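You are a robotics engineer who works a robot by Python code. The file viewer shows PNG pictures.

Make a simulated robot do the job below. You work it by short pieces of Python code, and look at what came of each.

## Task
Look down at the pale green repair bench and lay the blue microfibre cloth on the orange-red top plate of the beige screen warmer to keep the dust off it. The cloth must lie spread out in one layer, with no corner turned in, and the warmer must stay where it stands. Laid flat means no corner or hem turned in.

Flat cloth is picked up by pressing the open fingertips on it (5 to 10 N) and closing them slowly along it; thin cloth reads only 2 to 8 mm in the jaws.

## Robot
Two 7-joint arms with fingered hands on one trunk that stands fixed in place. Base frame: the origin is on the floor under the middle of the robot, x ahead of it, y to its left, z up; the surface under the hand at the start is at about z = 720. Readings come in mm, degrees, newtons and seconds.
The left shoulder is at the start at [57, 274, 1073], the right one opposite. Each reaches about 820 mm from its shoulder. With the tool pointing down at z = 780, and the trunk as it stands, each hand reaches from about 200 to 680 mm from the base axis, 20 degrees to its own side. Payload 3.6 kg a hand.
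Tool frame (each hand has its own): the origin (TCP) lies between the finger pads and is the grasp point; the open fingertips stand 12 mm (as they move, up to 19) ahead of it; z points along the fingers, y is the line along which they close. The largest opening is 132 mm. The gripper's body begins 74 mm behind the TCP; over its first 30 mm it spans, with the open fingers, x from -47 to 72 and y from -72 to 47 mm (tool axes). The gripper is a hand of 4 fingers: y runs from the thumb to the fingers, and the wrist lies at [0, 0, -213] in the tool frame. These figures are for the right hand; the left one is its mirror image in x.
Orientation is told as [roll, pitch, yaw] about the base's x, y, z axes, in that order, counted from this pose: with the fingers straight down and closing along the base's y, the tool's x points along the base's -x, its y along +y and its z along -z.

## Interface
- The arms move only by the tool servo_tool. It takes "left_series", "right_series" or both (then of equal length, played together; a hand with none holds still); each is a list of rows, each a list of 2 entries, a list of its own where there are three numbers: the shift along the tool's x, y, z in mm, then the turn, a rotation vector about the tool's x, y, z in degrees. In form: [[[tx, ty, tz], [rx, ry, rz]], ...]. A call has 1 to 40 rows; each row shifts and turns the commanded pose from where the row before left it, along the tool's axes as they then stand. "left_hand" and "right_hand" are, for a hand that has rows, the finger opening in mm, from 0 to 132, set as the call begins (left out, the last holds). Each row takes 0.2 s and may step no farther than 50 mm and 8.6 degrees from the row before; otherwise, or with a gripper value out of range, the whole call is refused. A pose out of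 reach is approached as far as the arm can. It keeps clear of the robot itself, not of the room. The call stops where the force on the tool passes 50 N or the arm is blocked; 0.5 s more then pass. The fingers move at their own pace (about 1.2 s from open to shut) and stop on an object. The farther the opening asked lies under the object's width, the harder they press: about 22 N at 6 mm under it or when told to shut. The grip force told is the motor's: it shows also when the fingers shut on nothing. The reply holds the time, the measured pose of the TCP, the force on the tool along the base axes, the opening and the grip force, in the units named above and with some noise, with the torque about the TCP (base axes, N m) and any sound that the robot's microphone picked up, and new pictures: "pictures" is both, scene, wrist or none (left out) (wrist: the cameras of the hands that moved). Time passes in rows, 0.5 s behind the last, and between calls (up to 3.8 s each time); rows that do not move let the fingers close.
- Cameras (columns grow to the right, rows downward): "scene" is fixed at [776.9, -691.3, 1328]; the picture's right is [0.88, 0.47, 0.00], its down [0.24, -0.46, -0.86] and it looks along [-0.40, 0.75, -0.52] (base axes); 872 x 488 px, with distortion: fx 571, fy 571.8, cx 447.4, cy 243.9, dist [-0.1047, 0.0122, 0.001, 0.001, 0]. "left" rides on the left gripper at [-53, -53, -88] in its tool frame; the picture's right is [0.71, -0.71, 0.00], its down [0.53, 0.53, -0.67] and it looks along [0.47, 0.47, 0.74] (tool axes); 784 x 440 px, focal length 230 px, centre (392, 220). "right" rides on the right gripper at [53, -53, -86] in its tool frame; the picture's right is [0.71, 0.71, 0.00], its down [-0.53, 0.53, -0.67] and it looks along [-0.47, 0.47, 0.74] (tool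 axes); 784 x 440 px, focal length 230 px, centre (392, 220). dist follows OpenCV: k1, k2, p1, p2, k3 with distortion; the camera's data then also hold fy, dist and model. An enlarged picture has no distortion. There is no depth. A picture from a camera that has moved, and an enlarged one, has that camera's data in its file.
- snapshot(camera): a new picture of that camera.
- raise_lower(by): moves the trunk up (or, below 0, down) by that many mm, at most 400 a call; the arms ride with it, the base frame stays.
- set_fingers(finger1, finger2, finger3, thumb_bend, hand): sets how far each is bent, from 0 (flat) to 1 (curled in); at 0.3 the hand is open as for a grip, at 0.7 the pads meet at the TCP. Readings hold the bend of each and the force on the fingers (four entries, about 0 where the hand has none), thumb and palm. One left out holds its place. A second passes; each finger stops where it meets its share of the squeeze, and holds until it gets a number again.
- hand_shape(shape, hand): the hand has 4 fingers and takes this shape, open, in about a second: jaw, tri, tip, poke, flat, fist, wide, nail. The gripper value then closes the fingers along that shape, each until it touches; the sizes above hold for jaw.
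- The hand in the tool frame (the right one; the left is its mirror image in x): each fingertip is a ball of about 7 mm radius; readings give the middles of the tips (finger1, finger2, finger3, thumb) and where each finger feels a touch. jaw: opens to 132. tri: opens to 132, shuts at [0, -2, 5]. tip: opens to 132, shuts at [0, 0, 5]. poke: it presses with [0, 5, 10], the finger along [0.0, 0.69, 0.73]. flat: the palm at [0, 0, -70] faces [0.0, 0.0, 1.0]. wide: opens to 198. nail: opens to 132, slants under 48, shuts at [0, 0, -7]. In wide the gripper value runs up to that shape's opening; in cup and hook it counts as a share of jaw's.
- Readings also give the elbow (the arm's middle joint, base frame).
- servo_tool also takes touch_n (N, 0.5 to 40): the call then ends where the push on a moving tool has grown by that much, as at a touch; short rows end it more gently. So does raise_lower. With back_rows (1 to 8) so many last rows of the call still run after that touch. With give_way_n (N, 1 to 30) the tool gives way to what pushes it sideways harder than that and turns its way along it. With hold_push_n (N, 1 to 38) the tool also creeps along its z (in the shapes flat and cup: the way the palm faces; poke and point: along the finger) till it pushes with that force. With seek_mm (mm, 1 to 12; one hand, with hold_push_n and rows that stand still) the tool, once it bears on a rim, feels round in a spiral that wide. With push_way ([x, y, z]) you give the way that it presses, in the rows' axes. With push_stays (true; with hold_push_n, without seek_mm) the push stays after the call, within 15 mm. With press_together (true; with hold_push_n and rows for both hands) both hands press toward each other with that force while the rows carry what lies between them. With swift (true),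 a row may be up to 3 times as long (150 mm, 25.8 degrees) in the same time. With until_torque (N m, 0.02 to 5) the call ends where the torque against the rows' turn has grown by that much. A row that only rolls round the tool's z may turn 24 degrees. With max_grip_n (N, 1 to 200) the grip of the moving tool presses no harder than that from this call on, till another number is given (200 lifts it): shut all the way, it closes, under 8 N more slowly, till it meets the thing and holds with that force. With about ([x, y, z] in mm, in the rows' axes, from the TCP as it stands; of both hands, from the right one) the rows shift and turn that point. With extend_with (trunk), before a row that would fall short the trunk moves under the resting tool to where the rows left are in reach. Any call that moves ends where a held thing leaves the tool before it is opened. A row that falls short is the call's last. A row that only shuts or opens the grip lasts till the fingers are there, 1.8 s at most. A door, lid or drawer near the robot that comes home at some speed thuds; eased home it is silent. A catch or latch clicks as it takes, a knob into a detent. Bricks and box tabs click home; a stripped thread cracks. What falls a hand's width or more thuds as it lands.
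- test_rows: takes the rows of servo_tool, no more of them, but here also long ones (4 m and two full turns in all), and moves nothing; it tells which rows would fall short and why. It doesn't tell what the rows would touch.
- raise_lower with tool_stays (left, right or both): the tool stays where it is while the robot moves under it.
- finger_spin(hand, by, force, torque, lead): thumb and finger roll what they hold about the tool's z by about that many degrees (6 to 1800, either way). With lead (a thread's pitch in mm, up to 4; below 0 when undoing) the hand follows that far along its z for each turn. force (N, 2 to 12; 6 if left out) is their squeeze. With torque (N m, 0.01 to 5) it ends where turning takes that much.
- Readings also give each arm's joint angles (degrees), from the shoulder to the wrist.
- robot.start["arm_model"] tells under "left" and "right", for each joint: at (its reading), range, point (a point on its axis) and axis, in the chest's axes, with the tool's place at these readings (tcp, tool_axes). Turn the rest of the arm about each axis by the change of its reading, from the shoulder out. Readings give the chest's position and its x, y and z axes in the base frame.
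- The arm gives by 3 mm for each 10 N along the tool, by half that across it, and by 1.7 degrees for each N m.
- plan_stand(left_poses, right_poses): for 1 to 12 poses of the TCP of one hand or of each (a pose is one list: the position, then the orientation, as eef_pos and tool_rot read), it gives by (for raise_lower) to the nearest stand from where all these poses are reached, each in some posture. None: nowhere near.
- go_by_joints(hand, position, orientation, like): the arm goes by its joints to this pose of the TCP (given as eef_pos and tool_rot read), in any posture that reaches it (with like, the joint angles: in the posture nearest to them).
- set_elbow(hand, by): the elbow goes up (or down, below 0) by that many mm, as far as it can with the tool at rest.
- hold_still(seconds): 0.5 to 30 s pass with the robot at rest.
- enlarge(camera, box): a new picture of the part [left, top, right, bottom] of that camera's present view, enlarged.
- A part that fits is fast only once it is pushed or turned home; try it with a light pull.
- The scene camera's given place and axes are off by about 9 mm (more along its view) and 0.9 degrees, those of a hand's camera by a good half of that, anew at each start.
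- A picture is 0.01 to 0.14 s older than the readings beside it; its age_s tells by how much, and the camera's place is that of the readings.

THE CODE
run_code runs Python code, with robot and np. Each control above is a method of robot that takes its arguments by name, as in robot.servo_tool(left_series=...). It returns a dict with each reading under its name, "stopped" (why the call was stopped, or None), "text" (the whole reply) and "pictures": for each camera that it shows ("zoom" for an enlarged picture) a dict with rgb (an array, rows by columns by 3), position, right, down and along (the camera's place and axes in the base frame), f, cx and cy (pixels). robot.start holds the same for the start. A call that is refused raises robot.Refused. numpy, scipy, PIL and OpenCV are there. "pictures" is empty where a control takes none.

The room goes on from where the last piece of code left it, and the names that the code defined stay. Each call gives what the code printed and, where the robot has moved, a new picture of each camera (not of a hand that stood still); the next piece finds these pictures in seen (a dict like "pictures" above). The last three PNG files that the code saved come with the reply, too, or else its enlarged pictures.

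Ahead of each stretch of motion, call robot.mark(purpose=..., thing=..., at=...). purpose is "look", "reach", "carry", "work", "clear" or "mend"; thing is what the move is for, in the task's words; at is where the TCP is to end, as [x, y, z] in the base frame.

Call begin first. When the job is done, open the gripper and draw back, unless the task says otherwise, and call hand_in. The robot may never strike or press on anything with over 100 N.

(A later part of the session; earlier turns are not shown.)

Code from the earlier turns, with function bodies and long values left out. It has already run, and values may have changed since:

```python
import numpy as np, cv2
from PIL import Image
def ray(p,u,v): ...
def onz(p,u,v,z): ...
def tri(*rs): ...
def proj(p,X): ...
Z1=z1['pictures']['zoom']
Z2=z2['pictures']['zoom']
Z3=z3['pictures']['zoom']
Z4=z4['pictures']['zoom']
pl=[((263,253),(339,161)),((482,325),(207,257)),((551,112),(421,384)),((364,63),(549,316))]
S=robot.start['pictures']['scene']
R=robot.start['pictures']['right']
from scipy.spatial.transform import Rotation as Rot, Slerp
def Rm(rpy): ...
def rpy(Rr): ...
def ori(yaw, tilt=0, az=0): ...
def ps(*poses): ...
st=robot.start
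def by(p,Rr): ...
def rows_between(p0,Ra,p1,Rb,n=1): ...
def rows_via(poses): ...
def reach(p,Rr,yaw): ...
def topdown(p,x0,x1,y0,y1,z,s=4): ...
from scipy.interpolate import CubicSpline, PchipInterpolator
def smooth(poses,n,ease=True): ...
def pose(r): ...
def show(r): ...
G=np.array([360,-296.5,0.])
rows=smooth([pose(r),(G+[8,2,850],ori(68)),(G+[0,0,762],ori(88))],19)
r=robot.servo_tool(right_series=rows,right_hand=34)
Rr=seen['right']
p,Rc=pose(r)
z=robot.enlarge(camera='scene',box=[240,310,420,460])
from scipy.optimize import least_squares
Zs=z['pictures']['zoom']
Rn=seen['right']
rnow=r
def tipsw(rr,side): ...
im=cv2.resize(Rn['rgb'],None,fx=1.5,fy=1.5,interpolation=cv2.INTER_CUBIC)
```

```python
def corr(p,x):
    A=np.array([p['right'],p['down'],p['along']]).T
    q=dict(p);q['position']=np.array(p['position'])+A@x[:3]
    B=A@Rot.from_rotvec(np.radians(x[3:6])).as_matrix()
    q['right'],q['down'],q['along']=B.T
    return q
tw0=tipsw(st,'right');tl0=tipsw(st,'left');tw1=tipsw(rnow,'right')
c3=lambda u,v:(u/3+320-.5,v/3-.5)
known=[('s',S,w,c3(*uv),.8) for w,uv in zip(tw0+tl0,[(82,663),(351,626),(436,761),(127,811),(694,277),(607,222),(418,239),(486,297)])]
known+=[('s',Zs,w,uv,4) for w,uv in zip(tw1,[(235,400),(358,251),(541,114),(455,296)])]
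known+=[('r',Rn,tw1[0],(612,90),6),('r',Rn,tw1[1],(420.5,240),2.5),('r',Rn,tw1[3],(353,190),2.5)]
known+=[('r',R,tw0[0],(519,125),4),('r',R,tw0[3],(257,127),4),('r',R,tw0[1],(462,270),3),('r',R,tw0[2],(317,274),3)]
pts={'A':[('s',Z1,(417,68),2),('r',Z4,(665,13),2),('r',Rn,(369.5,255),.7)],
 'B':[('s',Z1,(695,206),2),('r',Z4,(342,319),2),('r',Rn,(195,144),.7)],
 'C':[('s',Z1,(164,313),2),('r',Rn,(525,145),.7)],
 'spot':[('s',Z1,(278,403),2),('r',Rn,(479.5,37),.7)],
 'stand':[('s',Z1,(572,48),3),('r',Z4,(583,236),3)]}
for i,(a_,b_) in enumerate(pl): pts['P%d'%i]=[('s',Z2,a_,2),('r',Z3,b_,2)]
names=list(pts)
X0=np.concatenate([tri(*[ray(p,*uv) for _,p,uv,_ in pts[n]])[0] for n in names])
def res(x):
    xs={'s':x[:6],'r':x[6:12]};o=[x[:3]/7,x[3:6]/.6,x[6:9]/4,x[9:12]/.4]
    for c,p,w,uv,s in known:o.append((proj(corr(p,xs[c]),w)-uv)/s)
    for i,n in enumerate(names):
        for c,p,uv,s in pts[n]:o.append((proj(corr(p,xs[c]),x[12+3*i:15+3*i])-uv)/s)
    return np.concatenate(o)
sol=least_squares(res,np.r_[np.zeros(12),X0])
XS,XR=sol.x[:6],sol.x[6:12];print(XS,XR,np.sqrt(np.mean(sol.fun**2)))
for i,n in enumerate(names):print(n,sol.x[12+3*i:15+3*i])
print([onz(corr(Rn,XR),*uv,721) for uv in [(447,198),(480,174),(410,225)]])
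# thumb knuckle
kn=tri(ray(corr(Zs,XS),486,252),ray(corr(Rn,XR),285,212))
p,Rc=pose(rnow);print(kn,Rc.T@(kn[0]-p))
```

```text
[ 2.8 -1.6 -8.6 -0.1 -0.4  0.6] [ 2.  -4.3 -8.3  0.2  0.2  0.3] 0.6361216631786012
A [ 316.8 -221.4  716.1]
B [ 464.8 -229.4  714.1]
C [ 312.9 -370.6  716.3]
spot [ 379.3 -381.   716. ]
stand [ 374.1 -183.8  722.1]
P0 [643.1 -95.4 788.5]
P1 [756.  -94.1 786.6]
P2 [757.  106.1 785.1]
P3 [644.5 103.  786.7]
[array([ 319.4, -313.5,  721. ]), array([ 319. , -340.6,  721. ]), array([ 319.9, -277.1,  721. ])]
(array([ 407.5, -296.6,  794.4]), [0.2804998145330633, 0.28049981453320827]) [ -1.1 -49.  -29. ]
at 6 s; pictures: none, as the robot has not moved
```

```python
def lin(Rc,steps):
    return [[(Rc.T@np.array(s,float)).tolist(),[0,0,0]] for s in steps]
p,Rc=pose(r)
robot.mark(purpose='reach',thing='blue microfibre cloth',at=[351,-296,730])
steps=[[-1.5,0,-4.5],[-1.5,0,-4.5],[-1.5,0,-4.5],[-1.5,0,-4.5],[-1,0,-4.5],[-.5,0,-3.5],[0,0,-2.5]]+[[0,0,-1.6]]*10
r=robot.servo_tool(right_series=lin(Rc,steps),touch_n=3)
show(r);print(r['text'])
```

```text
stopped stopped in row 10 (right hand): the force on the tool changed by as much as was asked; the commanded pose now lies on the row's line, as far along as the tool got t 8.2
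  eef_pos [350.9, -296.8, 733.9]
  tool_rot [0.0, 0.0, 87.8]
  wrist_force [-1.1, -0.8, 0.3]
  wrist_torque [0.03, 0.0, -0.01]
  grip_width 33.8
  grip_force 0.1
  finger forces [0.1, 0.1, 0.1, 0.1, 0.0, 0.0]
  fingertips [[95.7, 0.3, -8.7], [0.2, 23.6, 5.8], [-96.7, 1.0, -9.3], [0.5, -24.6, 4.6]]
  joint angles [56.0, 73.9, -68.0, 128.2, 73.7, -77.7, -110.2]
  elbow [219.9, -544.0, 1015.8]
time_s: 8.2
left_eef_pos: [456.8, 77.1, 1105.6]
left_tool_rot: [0.1, 0.1, -0.1]
left_wrist_force: [1.1, 0.3, -0.6]
left_wrist_torque: [0.02, 0.02, -0.01]
left_grip_width: 132.0
left_grip_force: 0.2
left_shape: jaw
left_bend: [0.3, 0.3, 0.3, 0.3]
left_finger forces: [0.0, 0.0, 0.0, 0.0, 0.0, 0.1]
left_fingertips: [[-72.5, 0.3, 5.4], [-0.4, 73.1, 4.5], [73.0, -0.2, 5.0], [-0.4, -72.7, 5.4]]
left_joint angles: [114.3, 37.8, -62.1, 75.9, -69.6, 111.5, -20.5]
left_elbow: [337.6, 314.3, 1205.0]
right_eef_pos: [350.9, -296.8, 733.9]
right_tool_rot: [0.0, 0.0, 87.8]
right_wrist_force: [-1.1, -0.8, 0.3]
right_wrist_torque: [0.03, 0.0, -0.01]
right_grip_width: 33.8
right_grip_force: 0.1
right_shape: tip
right_bend: [0.06, 0.6, 0.06, 0.6]
right_finger forces: [0.1, 0.1, 0.1, 0.1, 0.0, 0.0]
right_fingertips: [[95.7, 0.3, -8.7], [0.2, 23.6, 5.8], [-96.7, 1.0, -9.3], [0.5, -24.6, 4.6]]
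right_joint angles: [56.0, 73.9, -68.0, 128.2, 73.7, -77.7, -110.2]
right_elbow: [219.9, -544.0, 1015.8]
right joints allow a turn about the tool's z of: [300.0, -60.0]
trunk travel left (down, up): [-323.0, 353.0]
chest position: [17.8, 0.6, 1044.8]
chest axes: [[0.9968, 0.0, -0.0802], [0.0, 1.0, 0.0], [0.0802, 0.0, 0.9968]]
stopped in row 10 (right hand): the force on the tool changed by as much as was asked; the commanded pose now lies on the row's line, as far along as the tool got
at 8 s; pictures: scene, right
```

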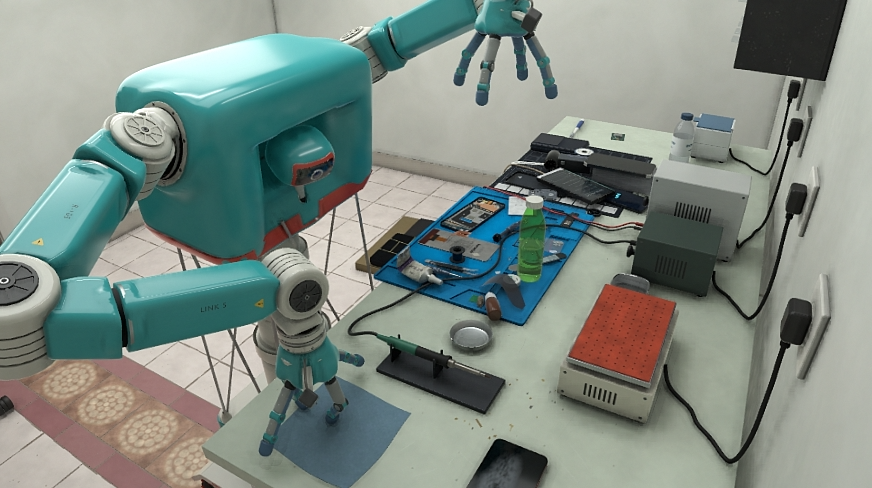

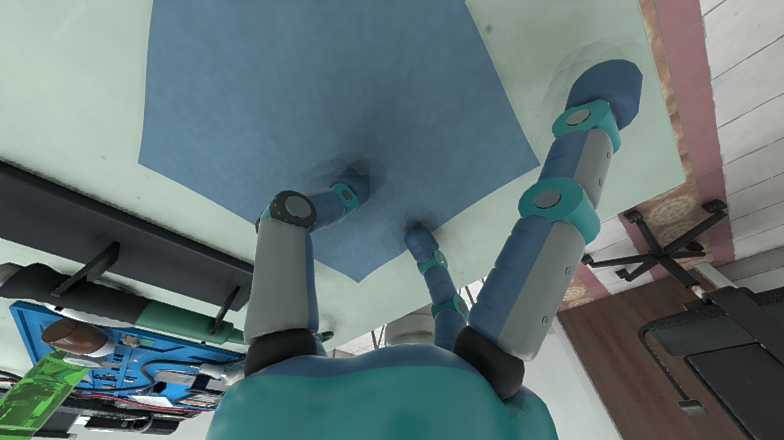

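```python
Rt=seen['right']
pts['A'].append(('r',Rt,(359,282),.7));pts['B'].append(('r',Rt,(138.5,162),.7));pts['C'].append(('r',Rt,(540,165),.7));pts['spot'].append(('r',Rt,(490,30),.7))
def res2(x):
    xs={'s':x[:6],'r':x[6:12]};o=[x[:3]/7,x[3:6]/.6,x[6:9]/4,x[9:12]/.4]
    dz=x[-1];o.append([dz/4])
    for c,p,w,uv,s in known:o.append((proj(corr(p,xs[c]),w+[0,0,dz])-uv)/s)
    for i,n in enumerate(names):
        for c,p,uv,s in pts[n]:o.append((proj(corr(p,xs[c]),x[12+3*i:15+3*i])-uv)/s)
        if n in('A','B','C','spot'):o.append([(x[14+3*i]-(720 if n=='spot' else 721))/.7])
    return np.concatenate(o)
sol=least_squares(res2,np.r_[np.zeros(12),X0,0])
XS,XR=sol.x[:6],sol.x[6:12];print(XS,XR,sol.x[-1],np.sqrt(np.mean(sol.fun**2)))
for i,n in enumerate(names):print(n,sol.x[12+3*i:15+3*i])
print([onz(corr(Rt,XR),*uv,721) for uv in [(440,226),(480,197),(400,253)]],tipsw(r,'right')[1])
z=robot.enlarge(camera='right',box=[310,140,510,300])
```

```text
[  3.   -4.7 -10.6  -0.   -0.5   0.6] [  1.8  -1.4 -12.3   0.2   0.1   0.3] 4.192913380423348 0.7634781607507695
A [ 317.  -221.9  721.2]
B [ 464.9 -230.7  720.2]
C [ 312.7 -370.2  720.9]
spot [ 379.1 -381.3  720.3]
stand [ 374.4 -184.7  727.5]
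P0 [643.1 -96.7 793.8]
P1 [755.8 -95.6 792.2]
P2 [756.7 103.9 790.8]
P3 [644.5 101.1 792.3]
[array([ 316.6, -307.2,  721. ]), array([ 317.5, -337.4,  721. ]), array([ 317. , -270.8,  721. ])] [ 327.3 -296.1  728.1]
at 8 s; pictures: 351_zoom.png
```

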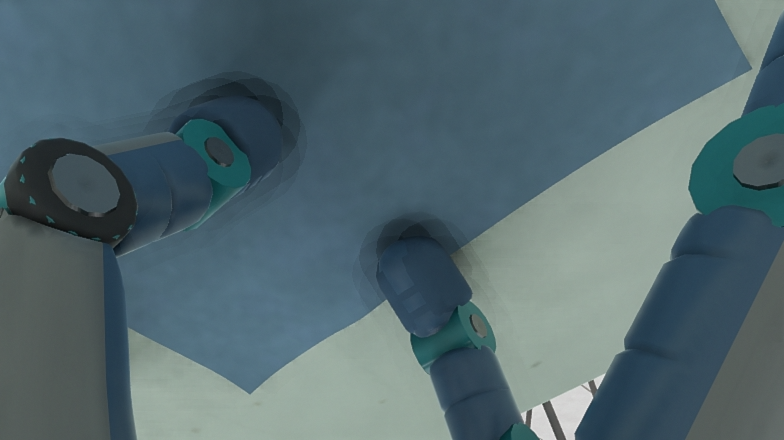

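```python
Z0=[[0,0,0],[0,0,0]]
robot.mark(purpose='reach',thing='blue microfibre cloth',at=[351,-296.5,732])
r=robot.servo_tool(right_series=[Z0]*4,hold_push_n=7)
show(r)
r=robot.servo_tool(right_series=[Z0]*6,hold_push_n=7,right_hand=0,max_grip_n=7.5)
show(r)
z=robot.enlarge(camera='right',box=[290,120,510,300])
z=robot.enlarge(camera='scene',box=[240,350,420,488])
```

```text
stopped None t 9.2
  eef_pos [352.0, -295.7, 733.0]
  tool_rot [0.0, 0.0, 88.0]
  wrist_force [-1.4, -0.9, 7.5]
  wrist_torque [-0.07, 0.08, -0.01]
  grip_width 35.3
  grip_force 0.0
  finger forces [0.0, 0.0, 0.0, 0.0, 0.0, 0.1]
  fingertips [[95.7, 0.3, -8.7], [0.2, 23.6, 5.8], [-96.7, 1.0, -9.3], [-0.2, -23.5, 5.0]]
  joint angles [55.9, 73.7, -68.0, 128.1, 73.6, -77.6, -110.2]
  elbow [219.0, -543.2, 1015.6]
stopped None t 10.8
  eef_pos [352.4, -295.3, 735.1]
  tool_rot [-0.4, -0.2, 87.9]
  wrist_force [0.0, 0.3, 11.0]
  wrist_torque [-0.01, 0.05, 0.03]
  grip_width 0.0
  grip_force 3.2
  finger forces [0.0, 0.0, 0.0, 0.0, 0.0, 0.0]
  fingertips [[95.7, 0.3, -8.7], [0.3, 9.3, 5.9], [-96.7, 1.0, -9.3], [0.2, -4.5, 6.4]]
  joint angles [56.0, 73.8, -67.9, 128.1, 73.5, -77.6, -110.2]
  elbow [219.4, -546.1, 1017.4]
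at 11 s; pictures: scene, right, 354_zoom.png, 355_zoom.png
```

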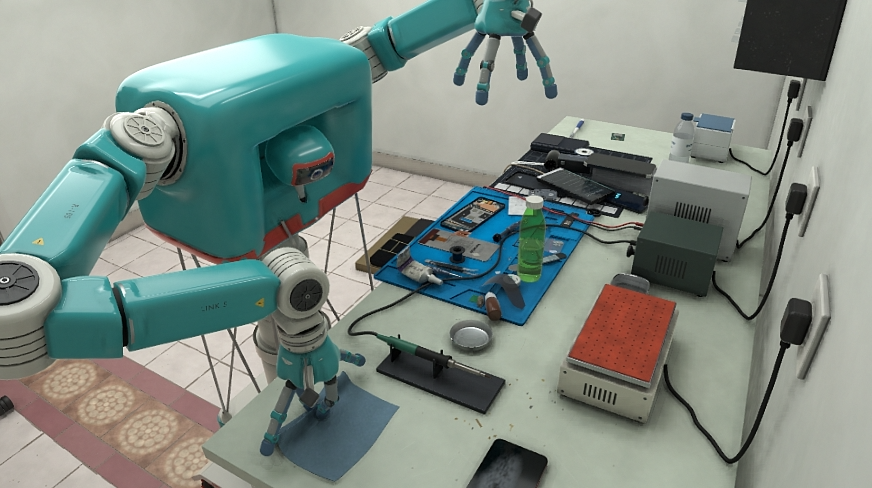

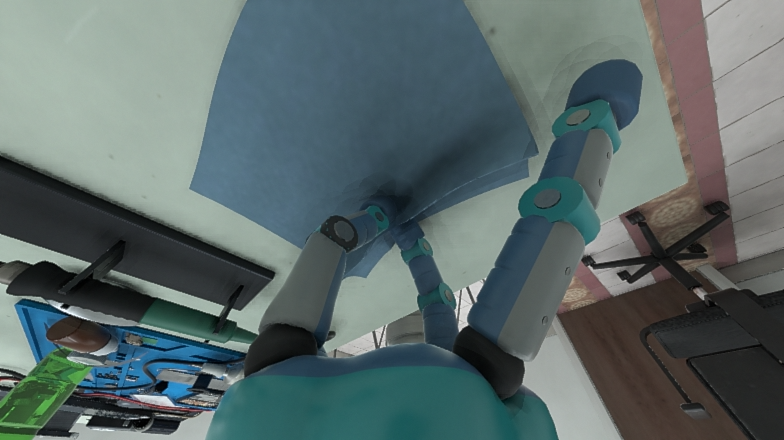

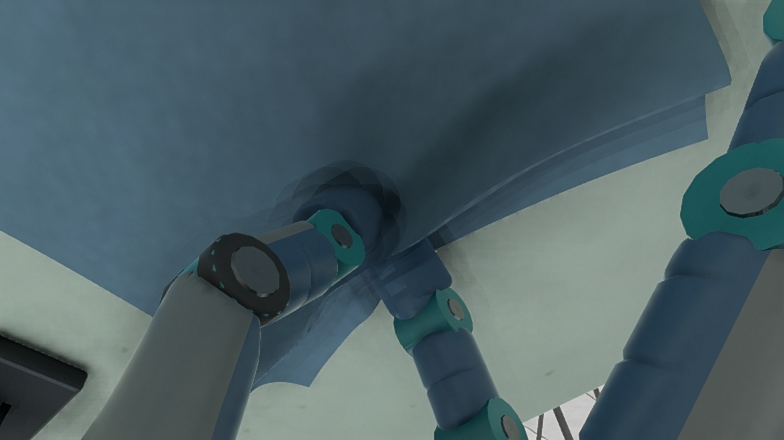

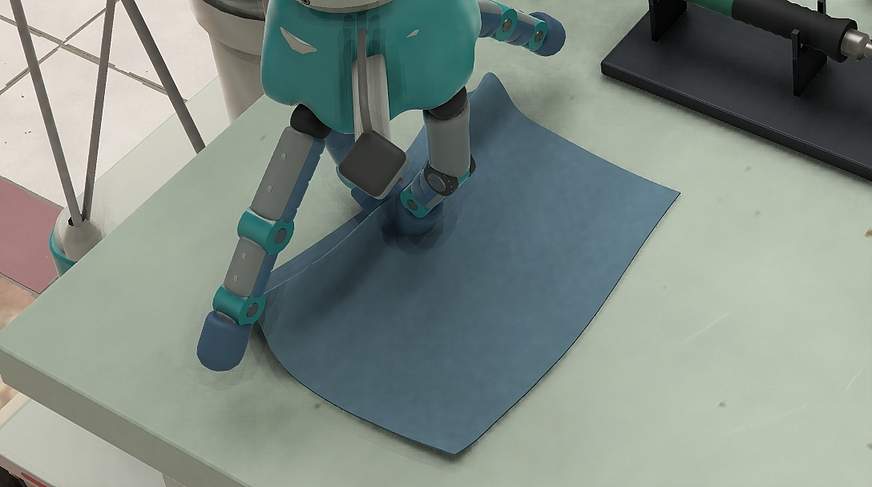

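```python
p,Rc=pose(r)
robot.mark(purpose='carry',thing='blue microfibre cloth',at=[440,-275,915])
rows=smooth([(p,Rc),(p+[4,0,40],ori(88)),(p+[35,4,115],ori(88,10)),(np.array([440,-275,915.]),ori(89,25,5))],16)
r=robot.servo_tool(right_series=[Z0]+rows,right_hand=0,max_grip_n=14)
show(r)
z=robot.enlarge(camera='scene',box=[260,230,500,440])
```

```text
stopped None t 14.6
  eef_pos [440.9, -274.0, 907.9]
  tool_rot [-24.2, -2.5, 89.6]
  wrist_force [0.7, 0.1, 0.2]
  wrist_torque [0.03, 0.02, -0.02]
  grip_width 0.0
  grip_force 14.1
  finger forces [0.0, 0.0, 0.0, 0.1, 0.1, 0.0]
  fingertips [[76.3, -0.3, 3.8], [0.3, 8.2, 4.7], [-75.6, -0.3, 4.2], [0.5, -4.8, 5.9]]
  joint angles [71.8, 78.9, -54.2, 131.8, 76.4, -82.3, -108.4]
  elbow [224.9, -538.7, 1089.6]
at 15 s; pictures: scene, right, 358_zoom.png
```

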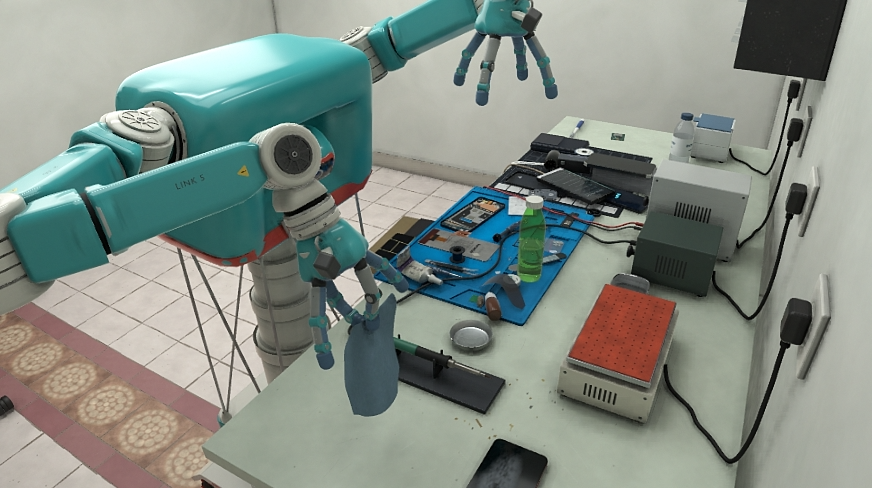

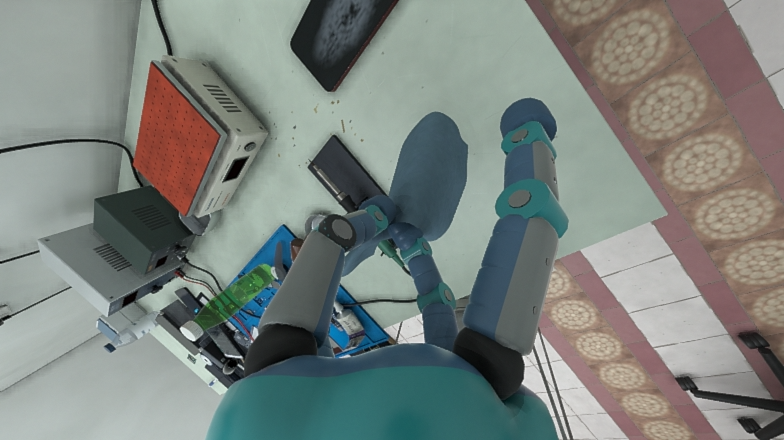

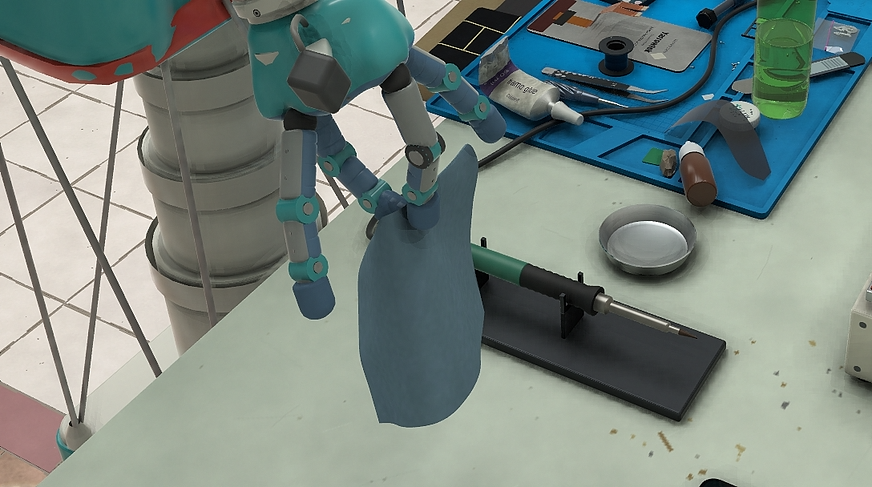

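```python
za=robot.enlarge(camera='scene',box=[300,280,440,425])
zb=robot.enlarge(camera='right',box=[300,90,540,300])
zc=robot.snapshot(camera='left')
Image.fromarray(za['pictures']['zoom']['rgb']).save('a.png')
Image.fromarray(zb['pictures']['zoom']['rgb']).save('b.png')
print(zc['pictures'].keys())
Image.fromarray(list(zc['pictures'].values())[0]['rgb']).save('c.png')
print(r['text'])
```

```text
dict_keys(['left'])
time_s: 14.6
left_eef_pos: [456.3, 77.7, 1105.1]
left_tool_rot: [0.1, 0.1, -0.1]
left_wrist_force: [0.1, -0.6, -0.1]
left_wrist_torque: [-0.01, 0.0, 0.0]
left_grip_width: 132.0
left_grip_force: 0.1
left_shape: jaw
left_bend: [0.3, 0.3, 0.3, 0.3]
left_finger forces: [0.0, 0.0, 0.1, 0.0, 0.0, 0.0]
left_fingertips: [[-72.5, 0.3, 5.4], [-0.4, 73.1, 4.5], [73.0, -0.2, 5.0], [-0.4, -72.7, 5.4]]
left_joint angles: [114.3, 37.8, -62.1, 75.9, -69.6, 111.5, -20.5]
left_elbow: [337.6, 314.3, 1205.0]
right_eef_pos: [440.9, -274.0, 907.9]
right_tool_rot: [-24.2, -2.5, 89.6]
right_wrist_force: [0.7, 0.1, 0.2]
right_wrist_torque: [0.03, 0.02, -0.02]
right_grip_width: 0.0
right_grip_force: 14.1
right_shape: tip
right_bend: [0.27, 0.69, 0.27, 0.7]
right_finger forces: [0.0, 0.0, 0.0, 0.1, 0.1, 0.0]
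right_fingertips: [[76.3, -0.3, 3.8], [0.3, 8.2, 4.7], [-75.6, -0.3, 4.2], [0.5, -4.8, 5.9]]
right_joint angles: [71.8, 78.9, -54.2, 131.8, 76.4, -82.3, -108.4]
right_elbow: [224.9, -538.7, 1089.6]
right joints allow a turn about the tool's z of: [290.0, -60.0]
trunk travel left (down, up): [-323.0, 353.0]
chest position: [17.8, 0.6, 1044.9]
chest axes: [[0.9968, 0.0, -0.0803], [0.0, 1.0, 0.0], [0.0803, 0.0, 0.9968]]
at 16 s; pictures: a.png, b.png, c.png
```

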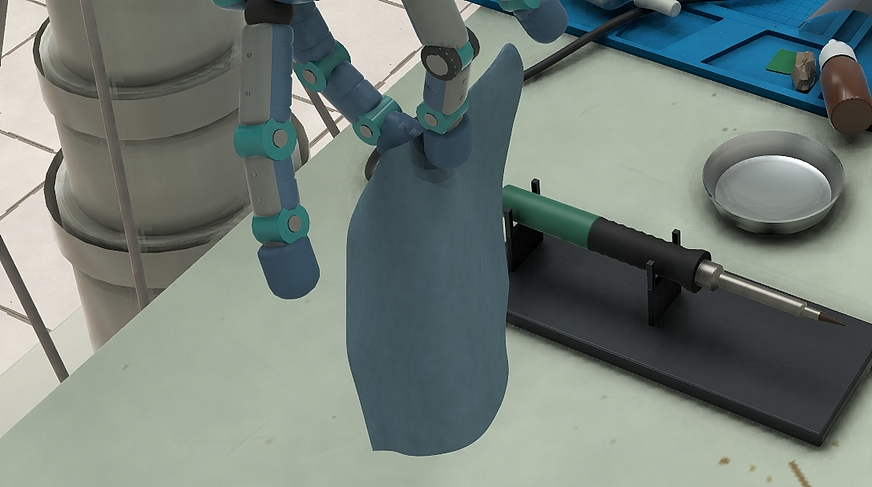

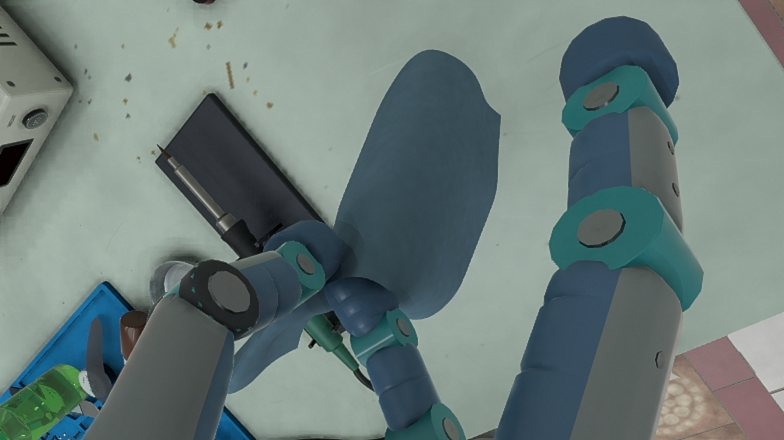

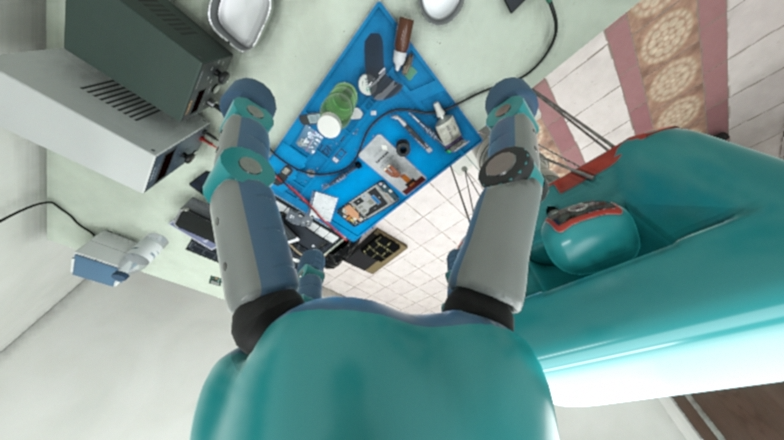

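```python
Za=corr(za['pictures']['zoom'],XS);Zb=corr(zb['pictures']['zoom'],XR)
p,Rc=pose(r);print(p)
for a_,b_ in [((373,450),(500,116)),((513,45),(232,392)),((348,350),(497,190)),((352,215),(430,318)),((440,455),(460,60)),((480,435),(425,52)),((508,370),(385,100))]:
    x,e=tri(ray(Za,*a_),ray(Zb,*b_));print(a_,x-p,np.round(e,1))
# epipolar matches along the silhouette
def mask(img):
    h=cv2.cvtColor(cv2.GaussianBlur(img,(5,5),0),cv2.COLOR_RGB2HSV)
    return (h[...,0]>95)&(h[...,0]<108)&(h[...,1]>60)&(h[...,1]<150)
Ma,Mb=mask(Za['rgb']),mask(Zb['rgb'])
Image.fromarray(np.vstack([Ma[:,:784],Mb]).astype('u1')*255).save('a.png')
```

```text
[ 440.9 -274.   907.9]
(373, 450) [  -7.7  -45.8 -120.3] [0.5 0.5]
(513, 45) [-18.1  79.1 -17.8] [1.5 1.5]
(348, 350) [-27.3 -30.9 -90.8] [0.9 0.9]
(352, 215) [-53.3  15.4 -69. ] [2.6 2.6]
(440, 455) [  22.5  -46.5 -107.7] [2.5 2.5]
(480, 435) [  34.2  -38.3 -100. ] [3.4 3.4]
(508, 370) [ 31.2 -15.8 -90. ] [4.7 4.7]
at 16 s; pictures: a.png
```

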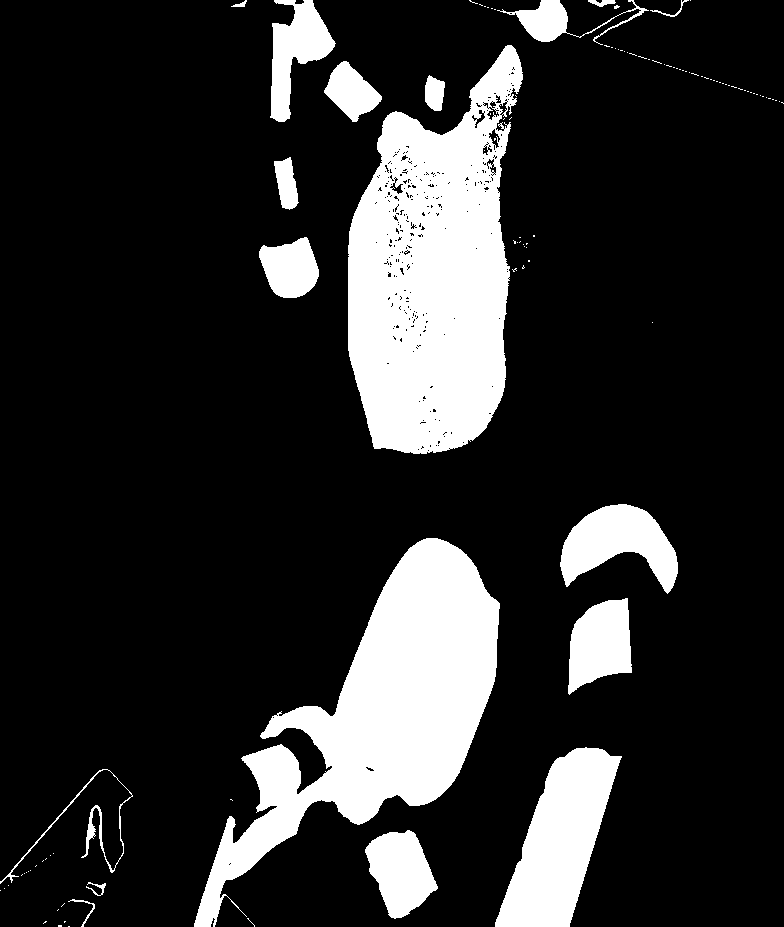

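```python
Sc=corr(S,XS)
for uv in [(783,322),(797,300),(797,343)]:
    o,d=ray(Sc,*uv)
    print(uv,[o+d*(x-o[0])/d[0] for x in (840,860,880)])
print('wall foot',[onz(Sc,*uv,720) for uv in [(740,450),(750,340)]])
Rw=corr(seen['right'],XR)
print('cable',tri(ray(Sc,665,367),ray(corr(R,XR),358,247)))
for tgt,t,az,yw in [([770,-35,935],58,5,92),([770,-35,935],62,5,92),([780,-35,935],65,5,92),([780,-50,935],60,5,92),([780,-50,890],60,5,92),([790,-50,890],62,8,95)]:
    rows=rows_via([(p,Rc),(np.array([600,-160,945.]),ori(90,42,5)),(np.array(tgt,float),ori(yw,t,az))])
    print(tgt,t,robot.test_rows(right_series=rows)['text'][:130])
```

```text
(783, 322) [array([ 840. , -345.3, 1104.8]), array([ 860. , -222.9, 1023.5]), array([ 880. , -100.4,  942.2])]
(797, 300) [array([ 840. , -364.1, 1135.2]), array([ 860. , -248.3, 1064.5]), array([ 880. , -132.4,  993.9])]
(797, 343) [array([ 840. , -408.5, 1135.9]), array([ 860. , -308.1, 1065.4]), array([ 880. , -207.8,  995. ])]
wall foot [array([889.7, -89.8, 720. ]), array([884.3, 156.9, 720. ])]
cable (array([763.3, -88.7, 797.7]), [17.83668756297289, 17.83668756297278])
[770, -35, 935] 58 every row is in reach
right fingertips at the last pose, as now bent (base frame): [[777.0, -111.0, 932.0], [769.0, -35.0, 928.0],
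[770, -35, 935] 62 every row is in reach
right fingertips at the last pose, as now bent (base frame): [[777.0, -111.0, 932.0], [770.0, -35.0, 928.0],
[780, -35, 935] 65 every row is in reach
right fingertips at the last pose, as now bent (base frame): [[788.0, -111.0, 932.0], [780.0, -35.0, 928.0],
[780, -50, 935] 60 every row is in reach
right fingertips at the last pose, as now bent (base frame): [[787.0, -126.0, 932.0], [779.0, -50.0, 928.0],
[780, -50, 890] 60 every row is in reach
right fingertips at the last pose, as now bent (base frame): [[787.0, -126.0, 887.0], [780.0, -50.0, 883.0],
[790, -50, 890] 62 every row is in reach
right fingertips at the last pose, as now bent (base frame): [[802.0, -126.0, 887.0], [790.0, -50.0, 883.0],
at 16 s; pictures: scene
```

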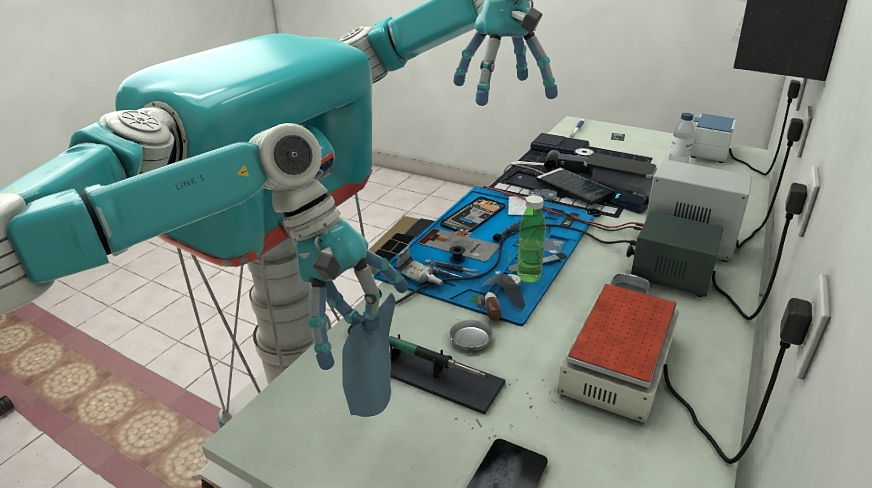

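```python
robot.mark(purpose='carry',thing='blue microfibre cloth',at=[778,-25,935])
rows=smooth([(p,Rc),(np.array([600,-160,945.]),ori(90,45,5)),(np.array([778,-25,935.]),ori(92,64,5))],18)
print(robot.test_rows(right_series=rows)['text'][:100])
r=robot.servo_tool(right_series=rows)
show(r)
za=robot.enlarge(camera='scene',box=[560,180,800,420])
zb=robot.enlarge(camera='right',box=[220,20,600,340])
```

```text
every row is in reach
right fingertips at the last pose, as now bent (base frame): [[786.0, -101.0, 
stopped None t 20.3
  eef_pos [777.1, -27.8, 938.4]
  tool_rot [-64.3, -2.4, 93.6]
  wrist_force [-0.6, 1.4, 0.1]
  wrist_torque [0.02, 0.02, 0.02]
  grip_width 0.0
  grip_force 13.7
  finger forces [0.1, 0.0, 0.0, 0.0, 0.0, 0.1]
  fingertips [[76.3, -0.3, 3.8], [-0.1, 7.4, 5.5], [-75.6, -0.3, 4.2], [0.5, -4.8, 5.9]]
  joint angles [90.1, 14.5, -68.1, 44.7, 27.9, -48.0, -112.4]
  elbow [366.0, -234.3, 1033.8]
at 20 s; pictures: scene, right, 372_zoom.png, 373_zoom.png
```

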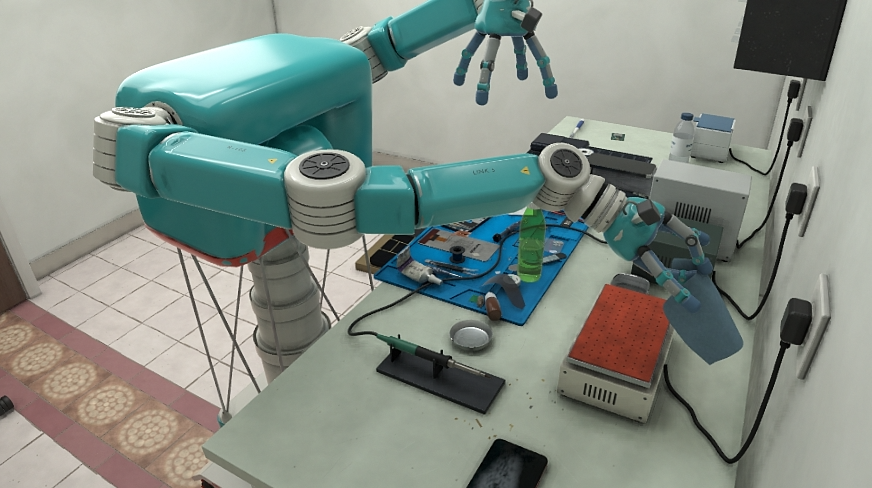

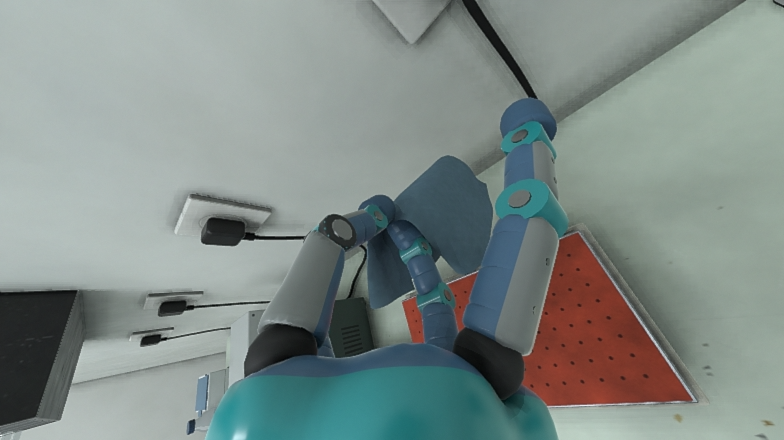

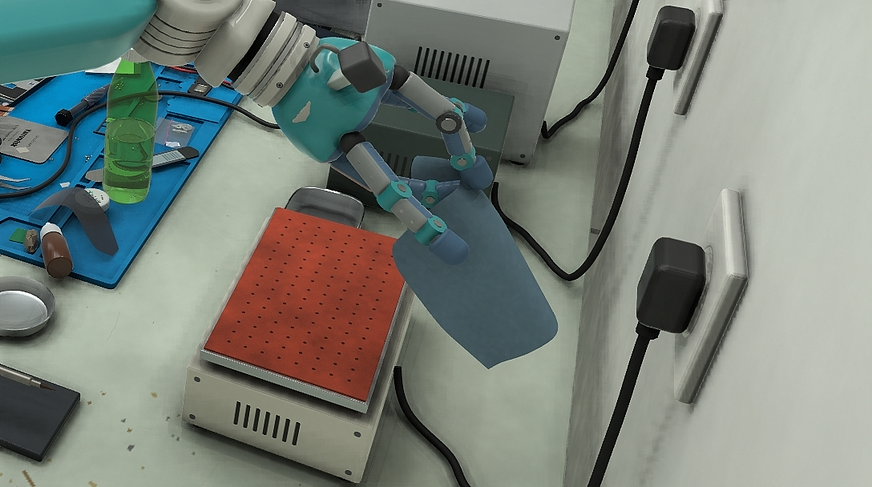

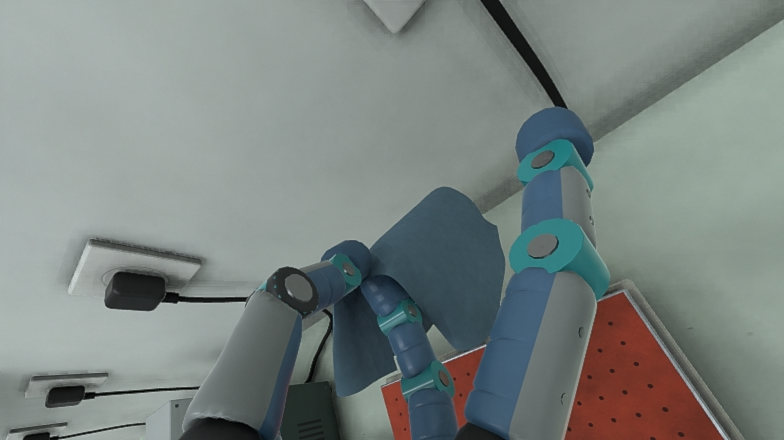

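```python
Za=corr(za['pictures']['zoom'],XS);Zb=corr(zb['pictures']['zoom'],XR)
p,Rc=pose(r);print(p)
for a_,b_ in [((489,367),(497,226)),((557,332),(447,187)),((393,250),(462,350)),((412,168),(342,396)),((445,325),(505,265)),((520,355),(478,212))]:
    x,e=tri(ray(Za,*a_),ray(Zb,*b_));print(a_,x,x-p,np.round(e,1))
zc=robot.enlarge(camera='scene',box=[640,240,760,375])
zd=robot.enlarge(camera='right',box=[340,140,520,320])
ze=robot.snapshot(camera='left')
Image.fromarray(zc['pictures']['zoom']['rgb']).save('a.png')
Image.fromarray(zd['pictures']['zoom']['rgb']).save('b.png')
Image.fromarray(ze['pictures']['left']['rgb']).save('c.png')
```

```text
[777.1 -27.8 938.4]
(489, 367) [820.5 -60.7 822.2] [  43.4  -32.9 -116.2] [2. 2.]
(557, 332) [850.7 -50.  854.4] [ 73.6 -22.2 -84. ] [4.5 4.5]
(393, 250) [746.7 -25.  869.1] [-30.4   2.8 -69.3] [0.3 0.3]
(412, 168) [743.8  38.3 898.8] [-33.3  66.1 -39.6] [0.3 0.3]
(445, 325) [787.7 -57.4 842.7] [ 10.6 -29.6 -95.7] [2.8 2.8]
(520, 355) [834.1 -55.5 833. ] [  57.   -27.7 -105.4] [4.4 4.4]
at 21 s; pictures: a.png, b.png, c.png
```

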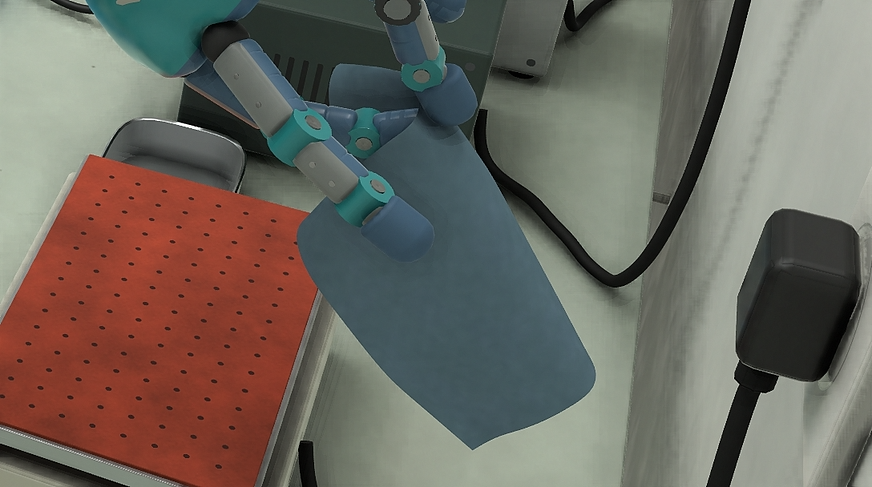

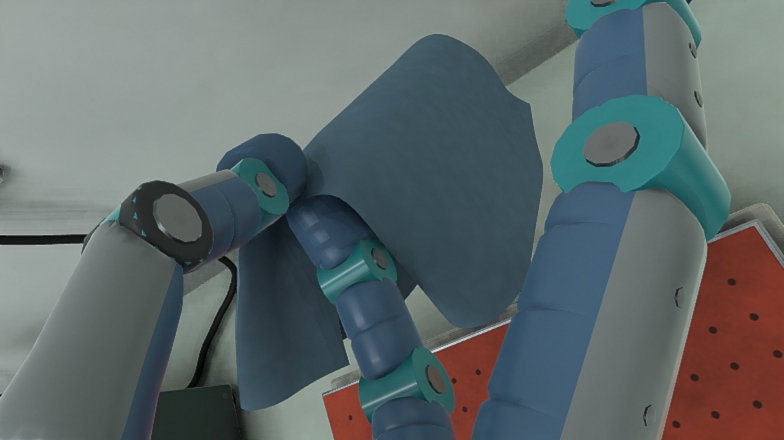

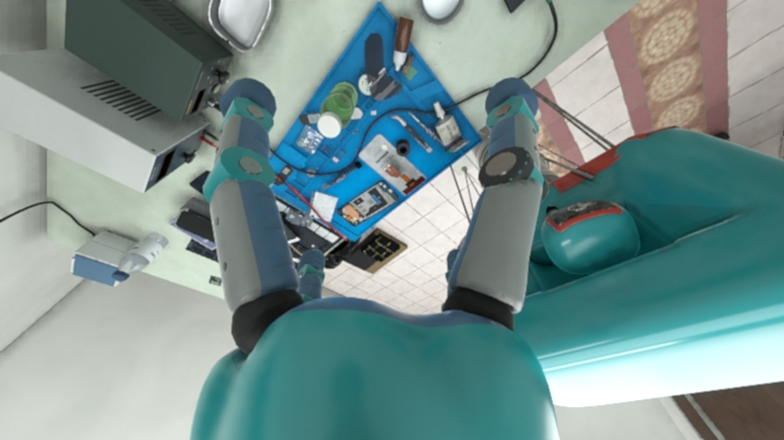

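```python
import os, scipy
print(os.cpu_count(), scipy.__version__)
Zd=corr(zd['pictures']['zoom'],XR);Zc=corr(zc['pictures']['zoom'],XS)
for uv in [(345,367),(243,408),(415,287),(400,305),(455,325),(530,103),(435,35)]:
    o,d=ray(Zd,*uv);oc=o-p
    out=[]
    for Ld in (70,80,100,125):
        b_=oc@d;disc=b_*b_-(oc@oc-Ld*Ld)
        if disc>0: out.append(oc+d*(-b_+np.sqrt(disc)))
    print(uv,out)
for a_,b_ in [((473,449),(530,103)),((595,380),(435,35)),((297,240),(455,325)),((332,68),(243,408)),((330,105),(345,367))]:
    x,e=tri(ray(Zc,*a_),ray(Zd,*b_));print(a_,x-p,np.round(e,1))
```

```text
2 1.16.1
(345, 367) [array([-30.6,  36.9, -51. ]), array([-28.9,  43.9, -60.3]), array([-25.6,  57.1, -78. ]), array([-21.7,  72.9, -99.2])]
(243, 408) [array([-34.4,  55.7, -24.7]), array([-32.8,  64.9, -33.2]), array([-29.8,  81.9, -49. ]), array([-26.3, 101.9, -67.4])]
(415, 287) [array([-13.9,  13.8, -67.2]), array([-11.3,  18.9, -76.9]), array([ -6.2,  28.6, -95.6]), array([  -0.1,   40.4, -118.3])]
(400, 305) [array([-17.5,  19.7, -64.8]), array([-15.1,  25.2, -74.4]), array([-10.5,  35.6, -92.9]), array([  -4.9,   48.3, -115.2])]
(455, 325) [array([-29.9,   4.2, -63.1]), array([-28. ,   9.4, -74.3]), array([-24.4,  19.2, -95.1]), array([ -20.2,   30.7, -119.5])]
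(530, 103) [array([ 12.1, -43.9, -53.2]), array([ 18.1, -41.8, -65.8]), array([ 28.7, -38.1, -87.9]), array([  40.9,  -33.9, -113.2])]
(435, 35) [array([ 42.4, -32.2, -45.4]), array([ 49.6, -29.6, -55.3]), array([ 63. , -24.8, -73.6]), array([ 78.8, -19.2, -95.1])]
(473, 449) [  45.3  -32.3 -119. ] [1.5 1.5]
(595, 380) [ 75.3 -20.  -84.9] [3.5 3.5]
(297, 240) [-28.7  10.6 -77.9] [1.4 1.4]
(332, 68) [-34.1  59.  -28.1] [0.4 0.4]
(330, 105) [-32.9  16.2 -20.7] [3.4 3.4]
at 21 s; pictures: none, as the robot has not moved
```

```python
import time
class Cloth:
    def __init__(s,N=13,Lb=.022,mu=.7,ks=120.,ksh=25.,flip=False):
        s.N=N;W=.148;h=W/(N-1);s.h=h;s.mu=mu
        u,v=np.meshgrid(np.arange(N)*h,np.arange(N)*h-W/2,indexing='ij');s.uv=np.c_[u.ravel(),v.ravel()]
        I=lambda i,j:i*N+j
        T=[]
        for i in range(N-1):
            for j in range(N-1):
                if flip: T+=[(I(i,j),I(i+1,j),I(i,j+1)),(I(i+1,j),I(i+1,j+1),I(i,j+1))]
                else: T+=[(I(i,j),I(i+1,j),I(i+1,j+1)),(I(i,j),I(i+1,j+1),I(i,j+1))]
        s.T=np.array(T);ed={}
        for t in T:
            for k in range(3): ed.setdefault(tuple(sorted((t[k],t[(k+1)%3]))),[]).append(t[(k+2)%3])
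        s.E=np.array(list(ed));s.L0=np.linalg.norm(s.uv[s.E[:,0]]-s.uv[s.E[:,1]],axis=1)
        s.k=np.where(s.L0>1.1*h,ksh,ks)
        n=N*N;rho=.25;s.m=np.zeros(n)
        for t in T: s.m[list(t)]+=rho*h*h/6
        s.mi=np.full(n,rho*h*h)
        B=rho*9.81*Lb**3;Q=np.zeros((n,n))
        cot=lambda a,b:(a@b)/abs(a[0]*b[1]-a[1]*b[0])
        for (a,b),o in ed.items():
            if len(o)<2: continue
            x0,x1,x2,x3=s.uv[[a,b,o[0],o[1]]];e0=x1-x0
            c01,c02,c03,c04=cot(e0,x2-x0),cot(e0,x3-x0),cot(-e0,x2-x1),cot(-e0,x3-x1)
            K=np.array([c03+c04,c01+c02,-c01-c03,-c02-c04]);ix=[a,b,o[0],o[1]]
            Q[np.ix_(ix,ix)]+=B*np.outer(K,K)/(h*h)
        import scipy.sparse as sp
        s.Q=sp.csr_matrix(Q)
        m=len(s.E);s.D=sp.csr_matrix((np.r_[np.ones(m),-np.ones(m)],(np.r_[np.arange(m),np.arange(m)],np.r_[s.E[:,1],s.E[:,0]])),shape=(m,n));s.DT=s.D.T.tocsr()
        s.Sm=sp.vstack([sp.eye(n),abs(s.D)*.5]).tocsr();s.ST=s.Sm.T.tocsr()
        s.far=np.linalg.norm(s.uv[:,None]-s.uv[None],axis=2)>1.9*h
        s.V=np.zeros((n,3));s.pin=np.zeros(0,int);s.box=None;s.anch=None
    def run(s,T,hand=None,dt=2.5e-4,damp=12.,gz=1.):
        from scipy.spatial.distance import cdist
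        n=len(s.X);ns=int(T/dt)
        for it in range(ns):
            X,V=s.X,s.V
            if it%40==0:
                i,j=np.nonzero(np.triu((cdist(X,X)<s.h*1.3)&s.far))
                if hand is not None and len(s.pin):
                    pa,Ra=hand(it/ns);pb,Rb=hand(min(1,(it+40)/ns))
                    ta=pa/1000+s.loc@Ra.T;tb=pb/1000+s.loc@Rb.T
            d=s.D@X;l=np.sqrt((d*d).sum(1))
            F=-(s.DT@(d*(s.k*(l-s.L0)/l)[:,None]))-s.Q@X
            F[:,2]-=s.m*9.81*gz
            if len(i):
                dd=X[i]-X[j];ll=np.sqrt((dd*dd).sum(1))+1e-9
                f=dd*(np.maximum(0,.72*s.h-ll)*6/ll)[:,None]
                np.add.at(F,i,f);np.add.at(F,j,-f)
            if s.box is not None:
                Y=s.Sm@X
                if s.anch is None: s.anch=Y.copy()
                c=np.minimum(np.maximum(Y,s.box[0]),s.box[1]);dd=Y-c;ll=np.sqrt((dd*dd).sum(1))
                act=np.nonzero(ll<.003)[0];an=Y.copy()
                if len(act):
                    nn=dd[act]/(ll[act,None]+1e-12);nn[ll[act]<1e-9]=[0,0,1]
                    fn=(.003-ll[act])*25
                    t=Y[act]-s.anch[act];t-=nn*(t*nn).sum(1)[:,None];tl=np.sqrt((t*t).sum(1))+1e-12
                    t*=np.minimum(1,s.mu*fn/(15*tl))[:,None]
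                    an[act]-=t;FY=np.zeros_like(Y);FY[act]=nn*fn[:,None]-15*t;F+=s.ST@FY
                s.anch=an
            V+=dt*(F/s.mi[:,None]-damp*V);X+=dt*V
            if hand is not None and len(s.pin):
                a=(it%40+1)/40;X[s.pin]=ta*(1-a)+tb*a;V[s.pin]=0
    def draw(s,p,img=None,col=(255,255,0)):
        im=(p['rgb'] if img is None else img).copy()
        U=np.array([proj(p,x*1000) for x in s.X]).reshape(s.N,s.N,2)
        for k in range(s.N):
            w=2 if k in(0,s.N-1) else 1
            cv2.polylines(im,[U[k].astype('i4')],False,(255,0,255) if k==0 else col,w);cv2.polylines(im,[U[:,k].astype('i4')],False,(0,255,0) if k==0 else col,w)
        return im
def make(Lb=.022,flip=False,mu=.7,ksh=25.,N=13):
    c=Cloth(N=N,Lb=Lb,flip=flip,mu=mu,ksh=ksh);h=c.h
    # folded start in the tool frame: apex at the 4th row, flap toward +y, long side toward -y
    ia=3;u=c.uv[:,0]-ia*h;v=c.uv[:,1]
    a=np.abs(u);ang=np.radians(20)
    loc=np.c_[-v,-np.sign(u)*np.minimum(a,h)*.3-np.sign(u)*np.maximum(a-h,0)*np.sin(ang),-.007+np.minimum(a,h)*.954+np.maximum(a-h,0)*np.cos(ang)]
    mid=N//2;c.pin=np.array([(ia-1)*N+mid,ia*N+mid,(ia+1)*N+mid]);c.loc=loc[c.pin];c.loc0=loc
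    return c
t0=time.time()
ims=[]
for Lb,flip in [(.018,False),(.018,True),(.026,False),(.026,True)]:
    c=make(Lb,flip);c.X=p/1000+c.loc0@Rc.T
    c.run(1.2,hand=lambda t:(p,Rc))
    N=c.N;Xr=c.X.reshape(N,N,3)*1000-p
    print(Lb,flip,'nearR',Xr[0,0],'ridgeR',Xr[3,0],'farR',Xr[-1,0],'farM',Xr[-1,N//2],'farL',Xr[-1,-1],'ridgeL',Xr[3,-1],'nearL',Xr[0,-1],time.time()-t0)
    ims.append(np.hstack([c.draw(Zc)[:440,200:700],c.draw(Zd)[:,150:650]]))
Image.fromarray(np.vstack(ims)).save('a.png')
```

```text
0.018 False nearR [-20.9 -43.6 -65.2] ridgeR [-14.  -61.6 -37. ] farR [  34.6  -20.7 -116.2] farM [ 55.9  35.  -76.9] farL [  -0.4   31.  -118.6] ridgeL [-22.1  60.3 -35.5] nearL [-23.9  40.2 -65.1] 1.0905189514160156
0.018 True nearR [-18.1 -41.  -66.4] ridgeR [-13.8 -61.6 -37.5] farR [   5.9  -28.8 -119.2] farM [ 61.7 -25.7 -76.4] farL [  31.8   26.  -115.7] ridgeL [-22.3  59.3 -36.5] nearL [-27.4  40.7 -64.7] 1.7901439666748047
0.026 False nearR [-15.7 -62.7 -47.7] ridgeR [ -9.  -71.5 -15.1] farR [  22.8  -58.7 -105.6] farM [ 18.6  14.3 -94.3] farL [ 27.2  86.9 -83.9] ridgeL [-15.4  70.8 -12.2] nearL [-18.   61.8 -47.5] 2.4567184448242188
0.026 True nearR [ -7.8 -61.6 -50.5] ridgeR [ -5.2 -71.7 -15.5] farR [ 39.7 -80.8 -85.2] farM [ 19.1 -10.5 -94.6] farL [  12.5   62.4 -104.9] ridgeL [-18.7  70.1 -12.4] nearL [-25.3  61.7 -44.9] 3.3733582496643066
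at 21 s; pictures: a.png
```

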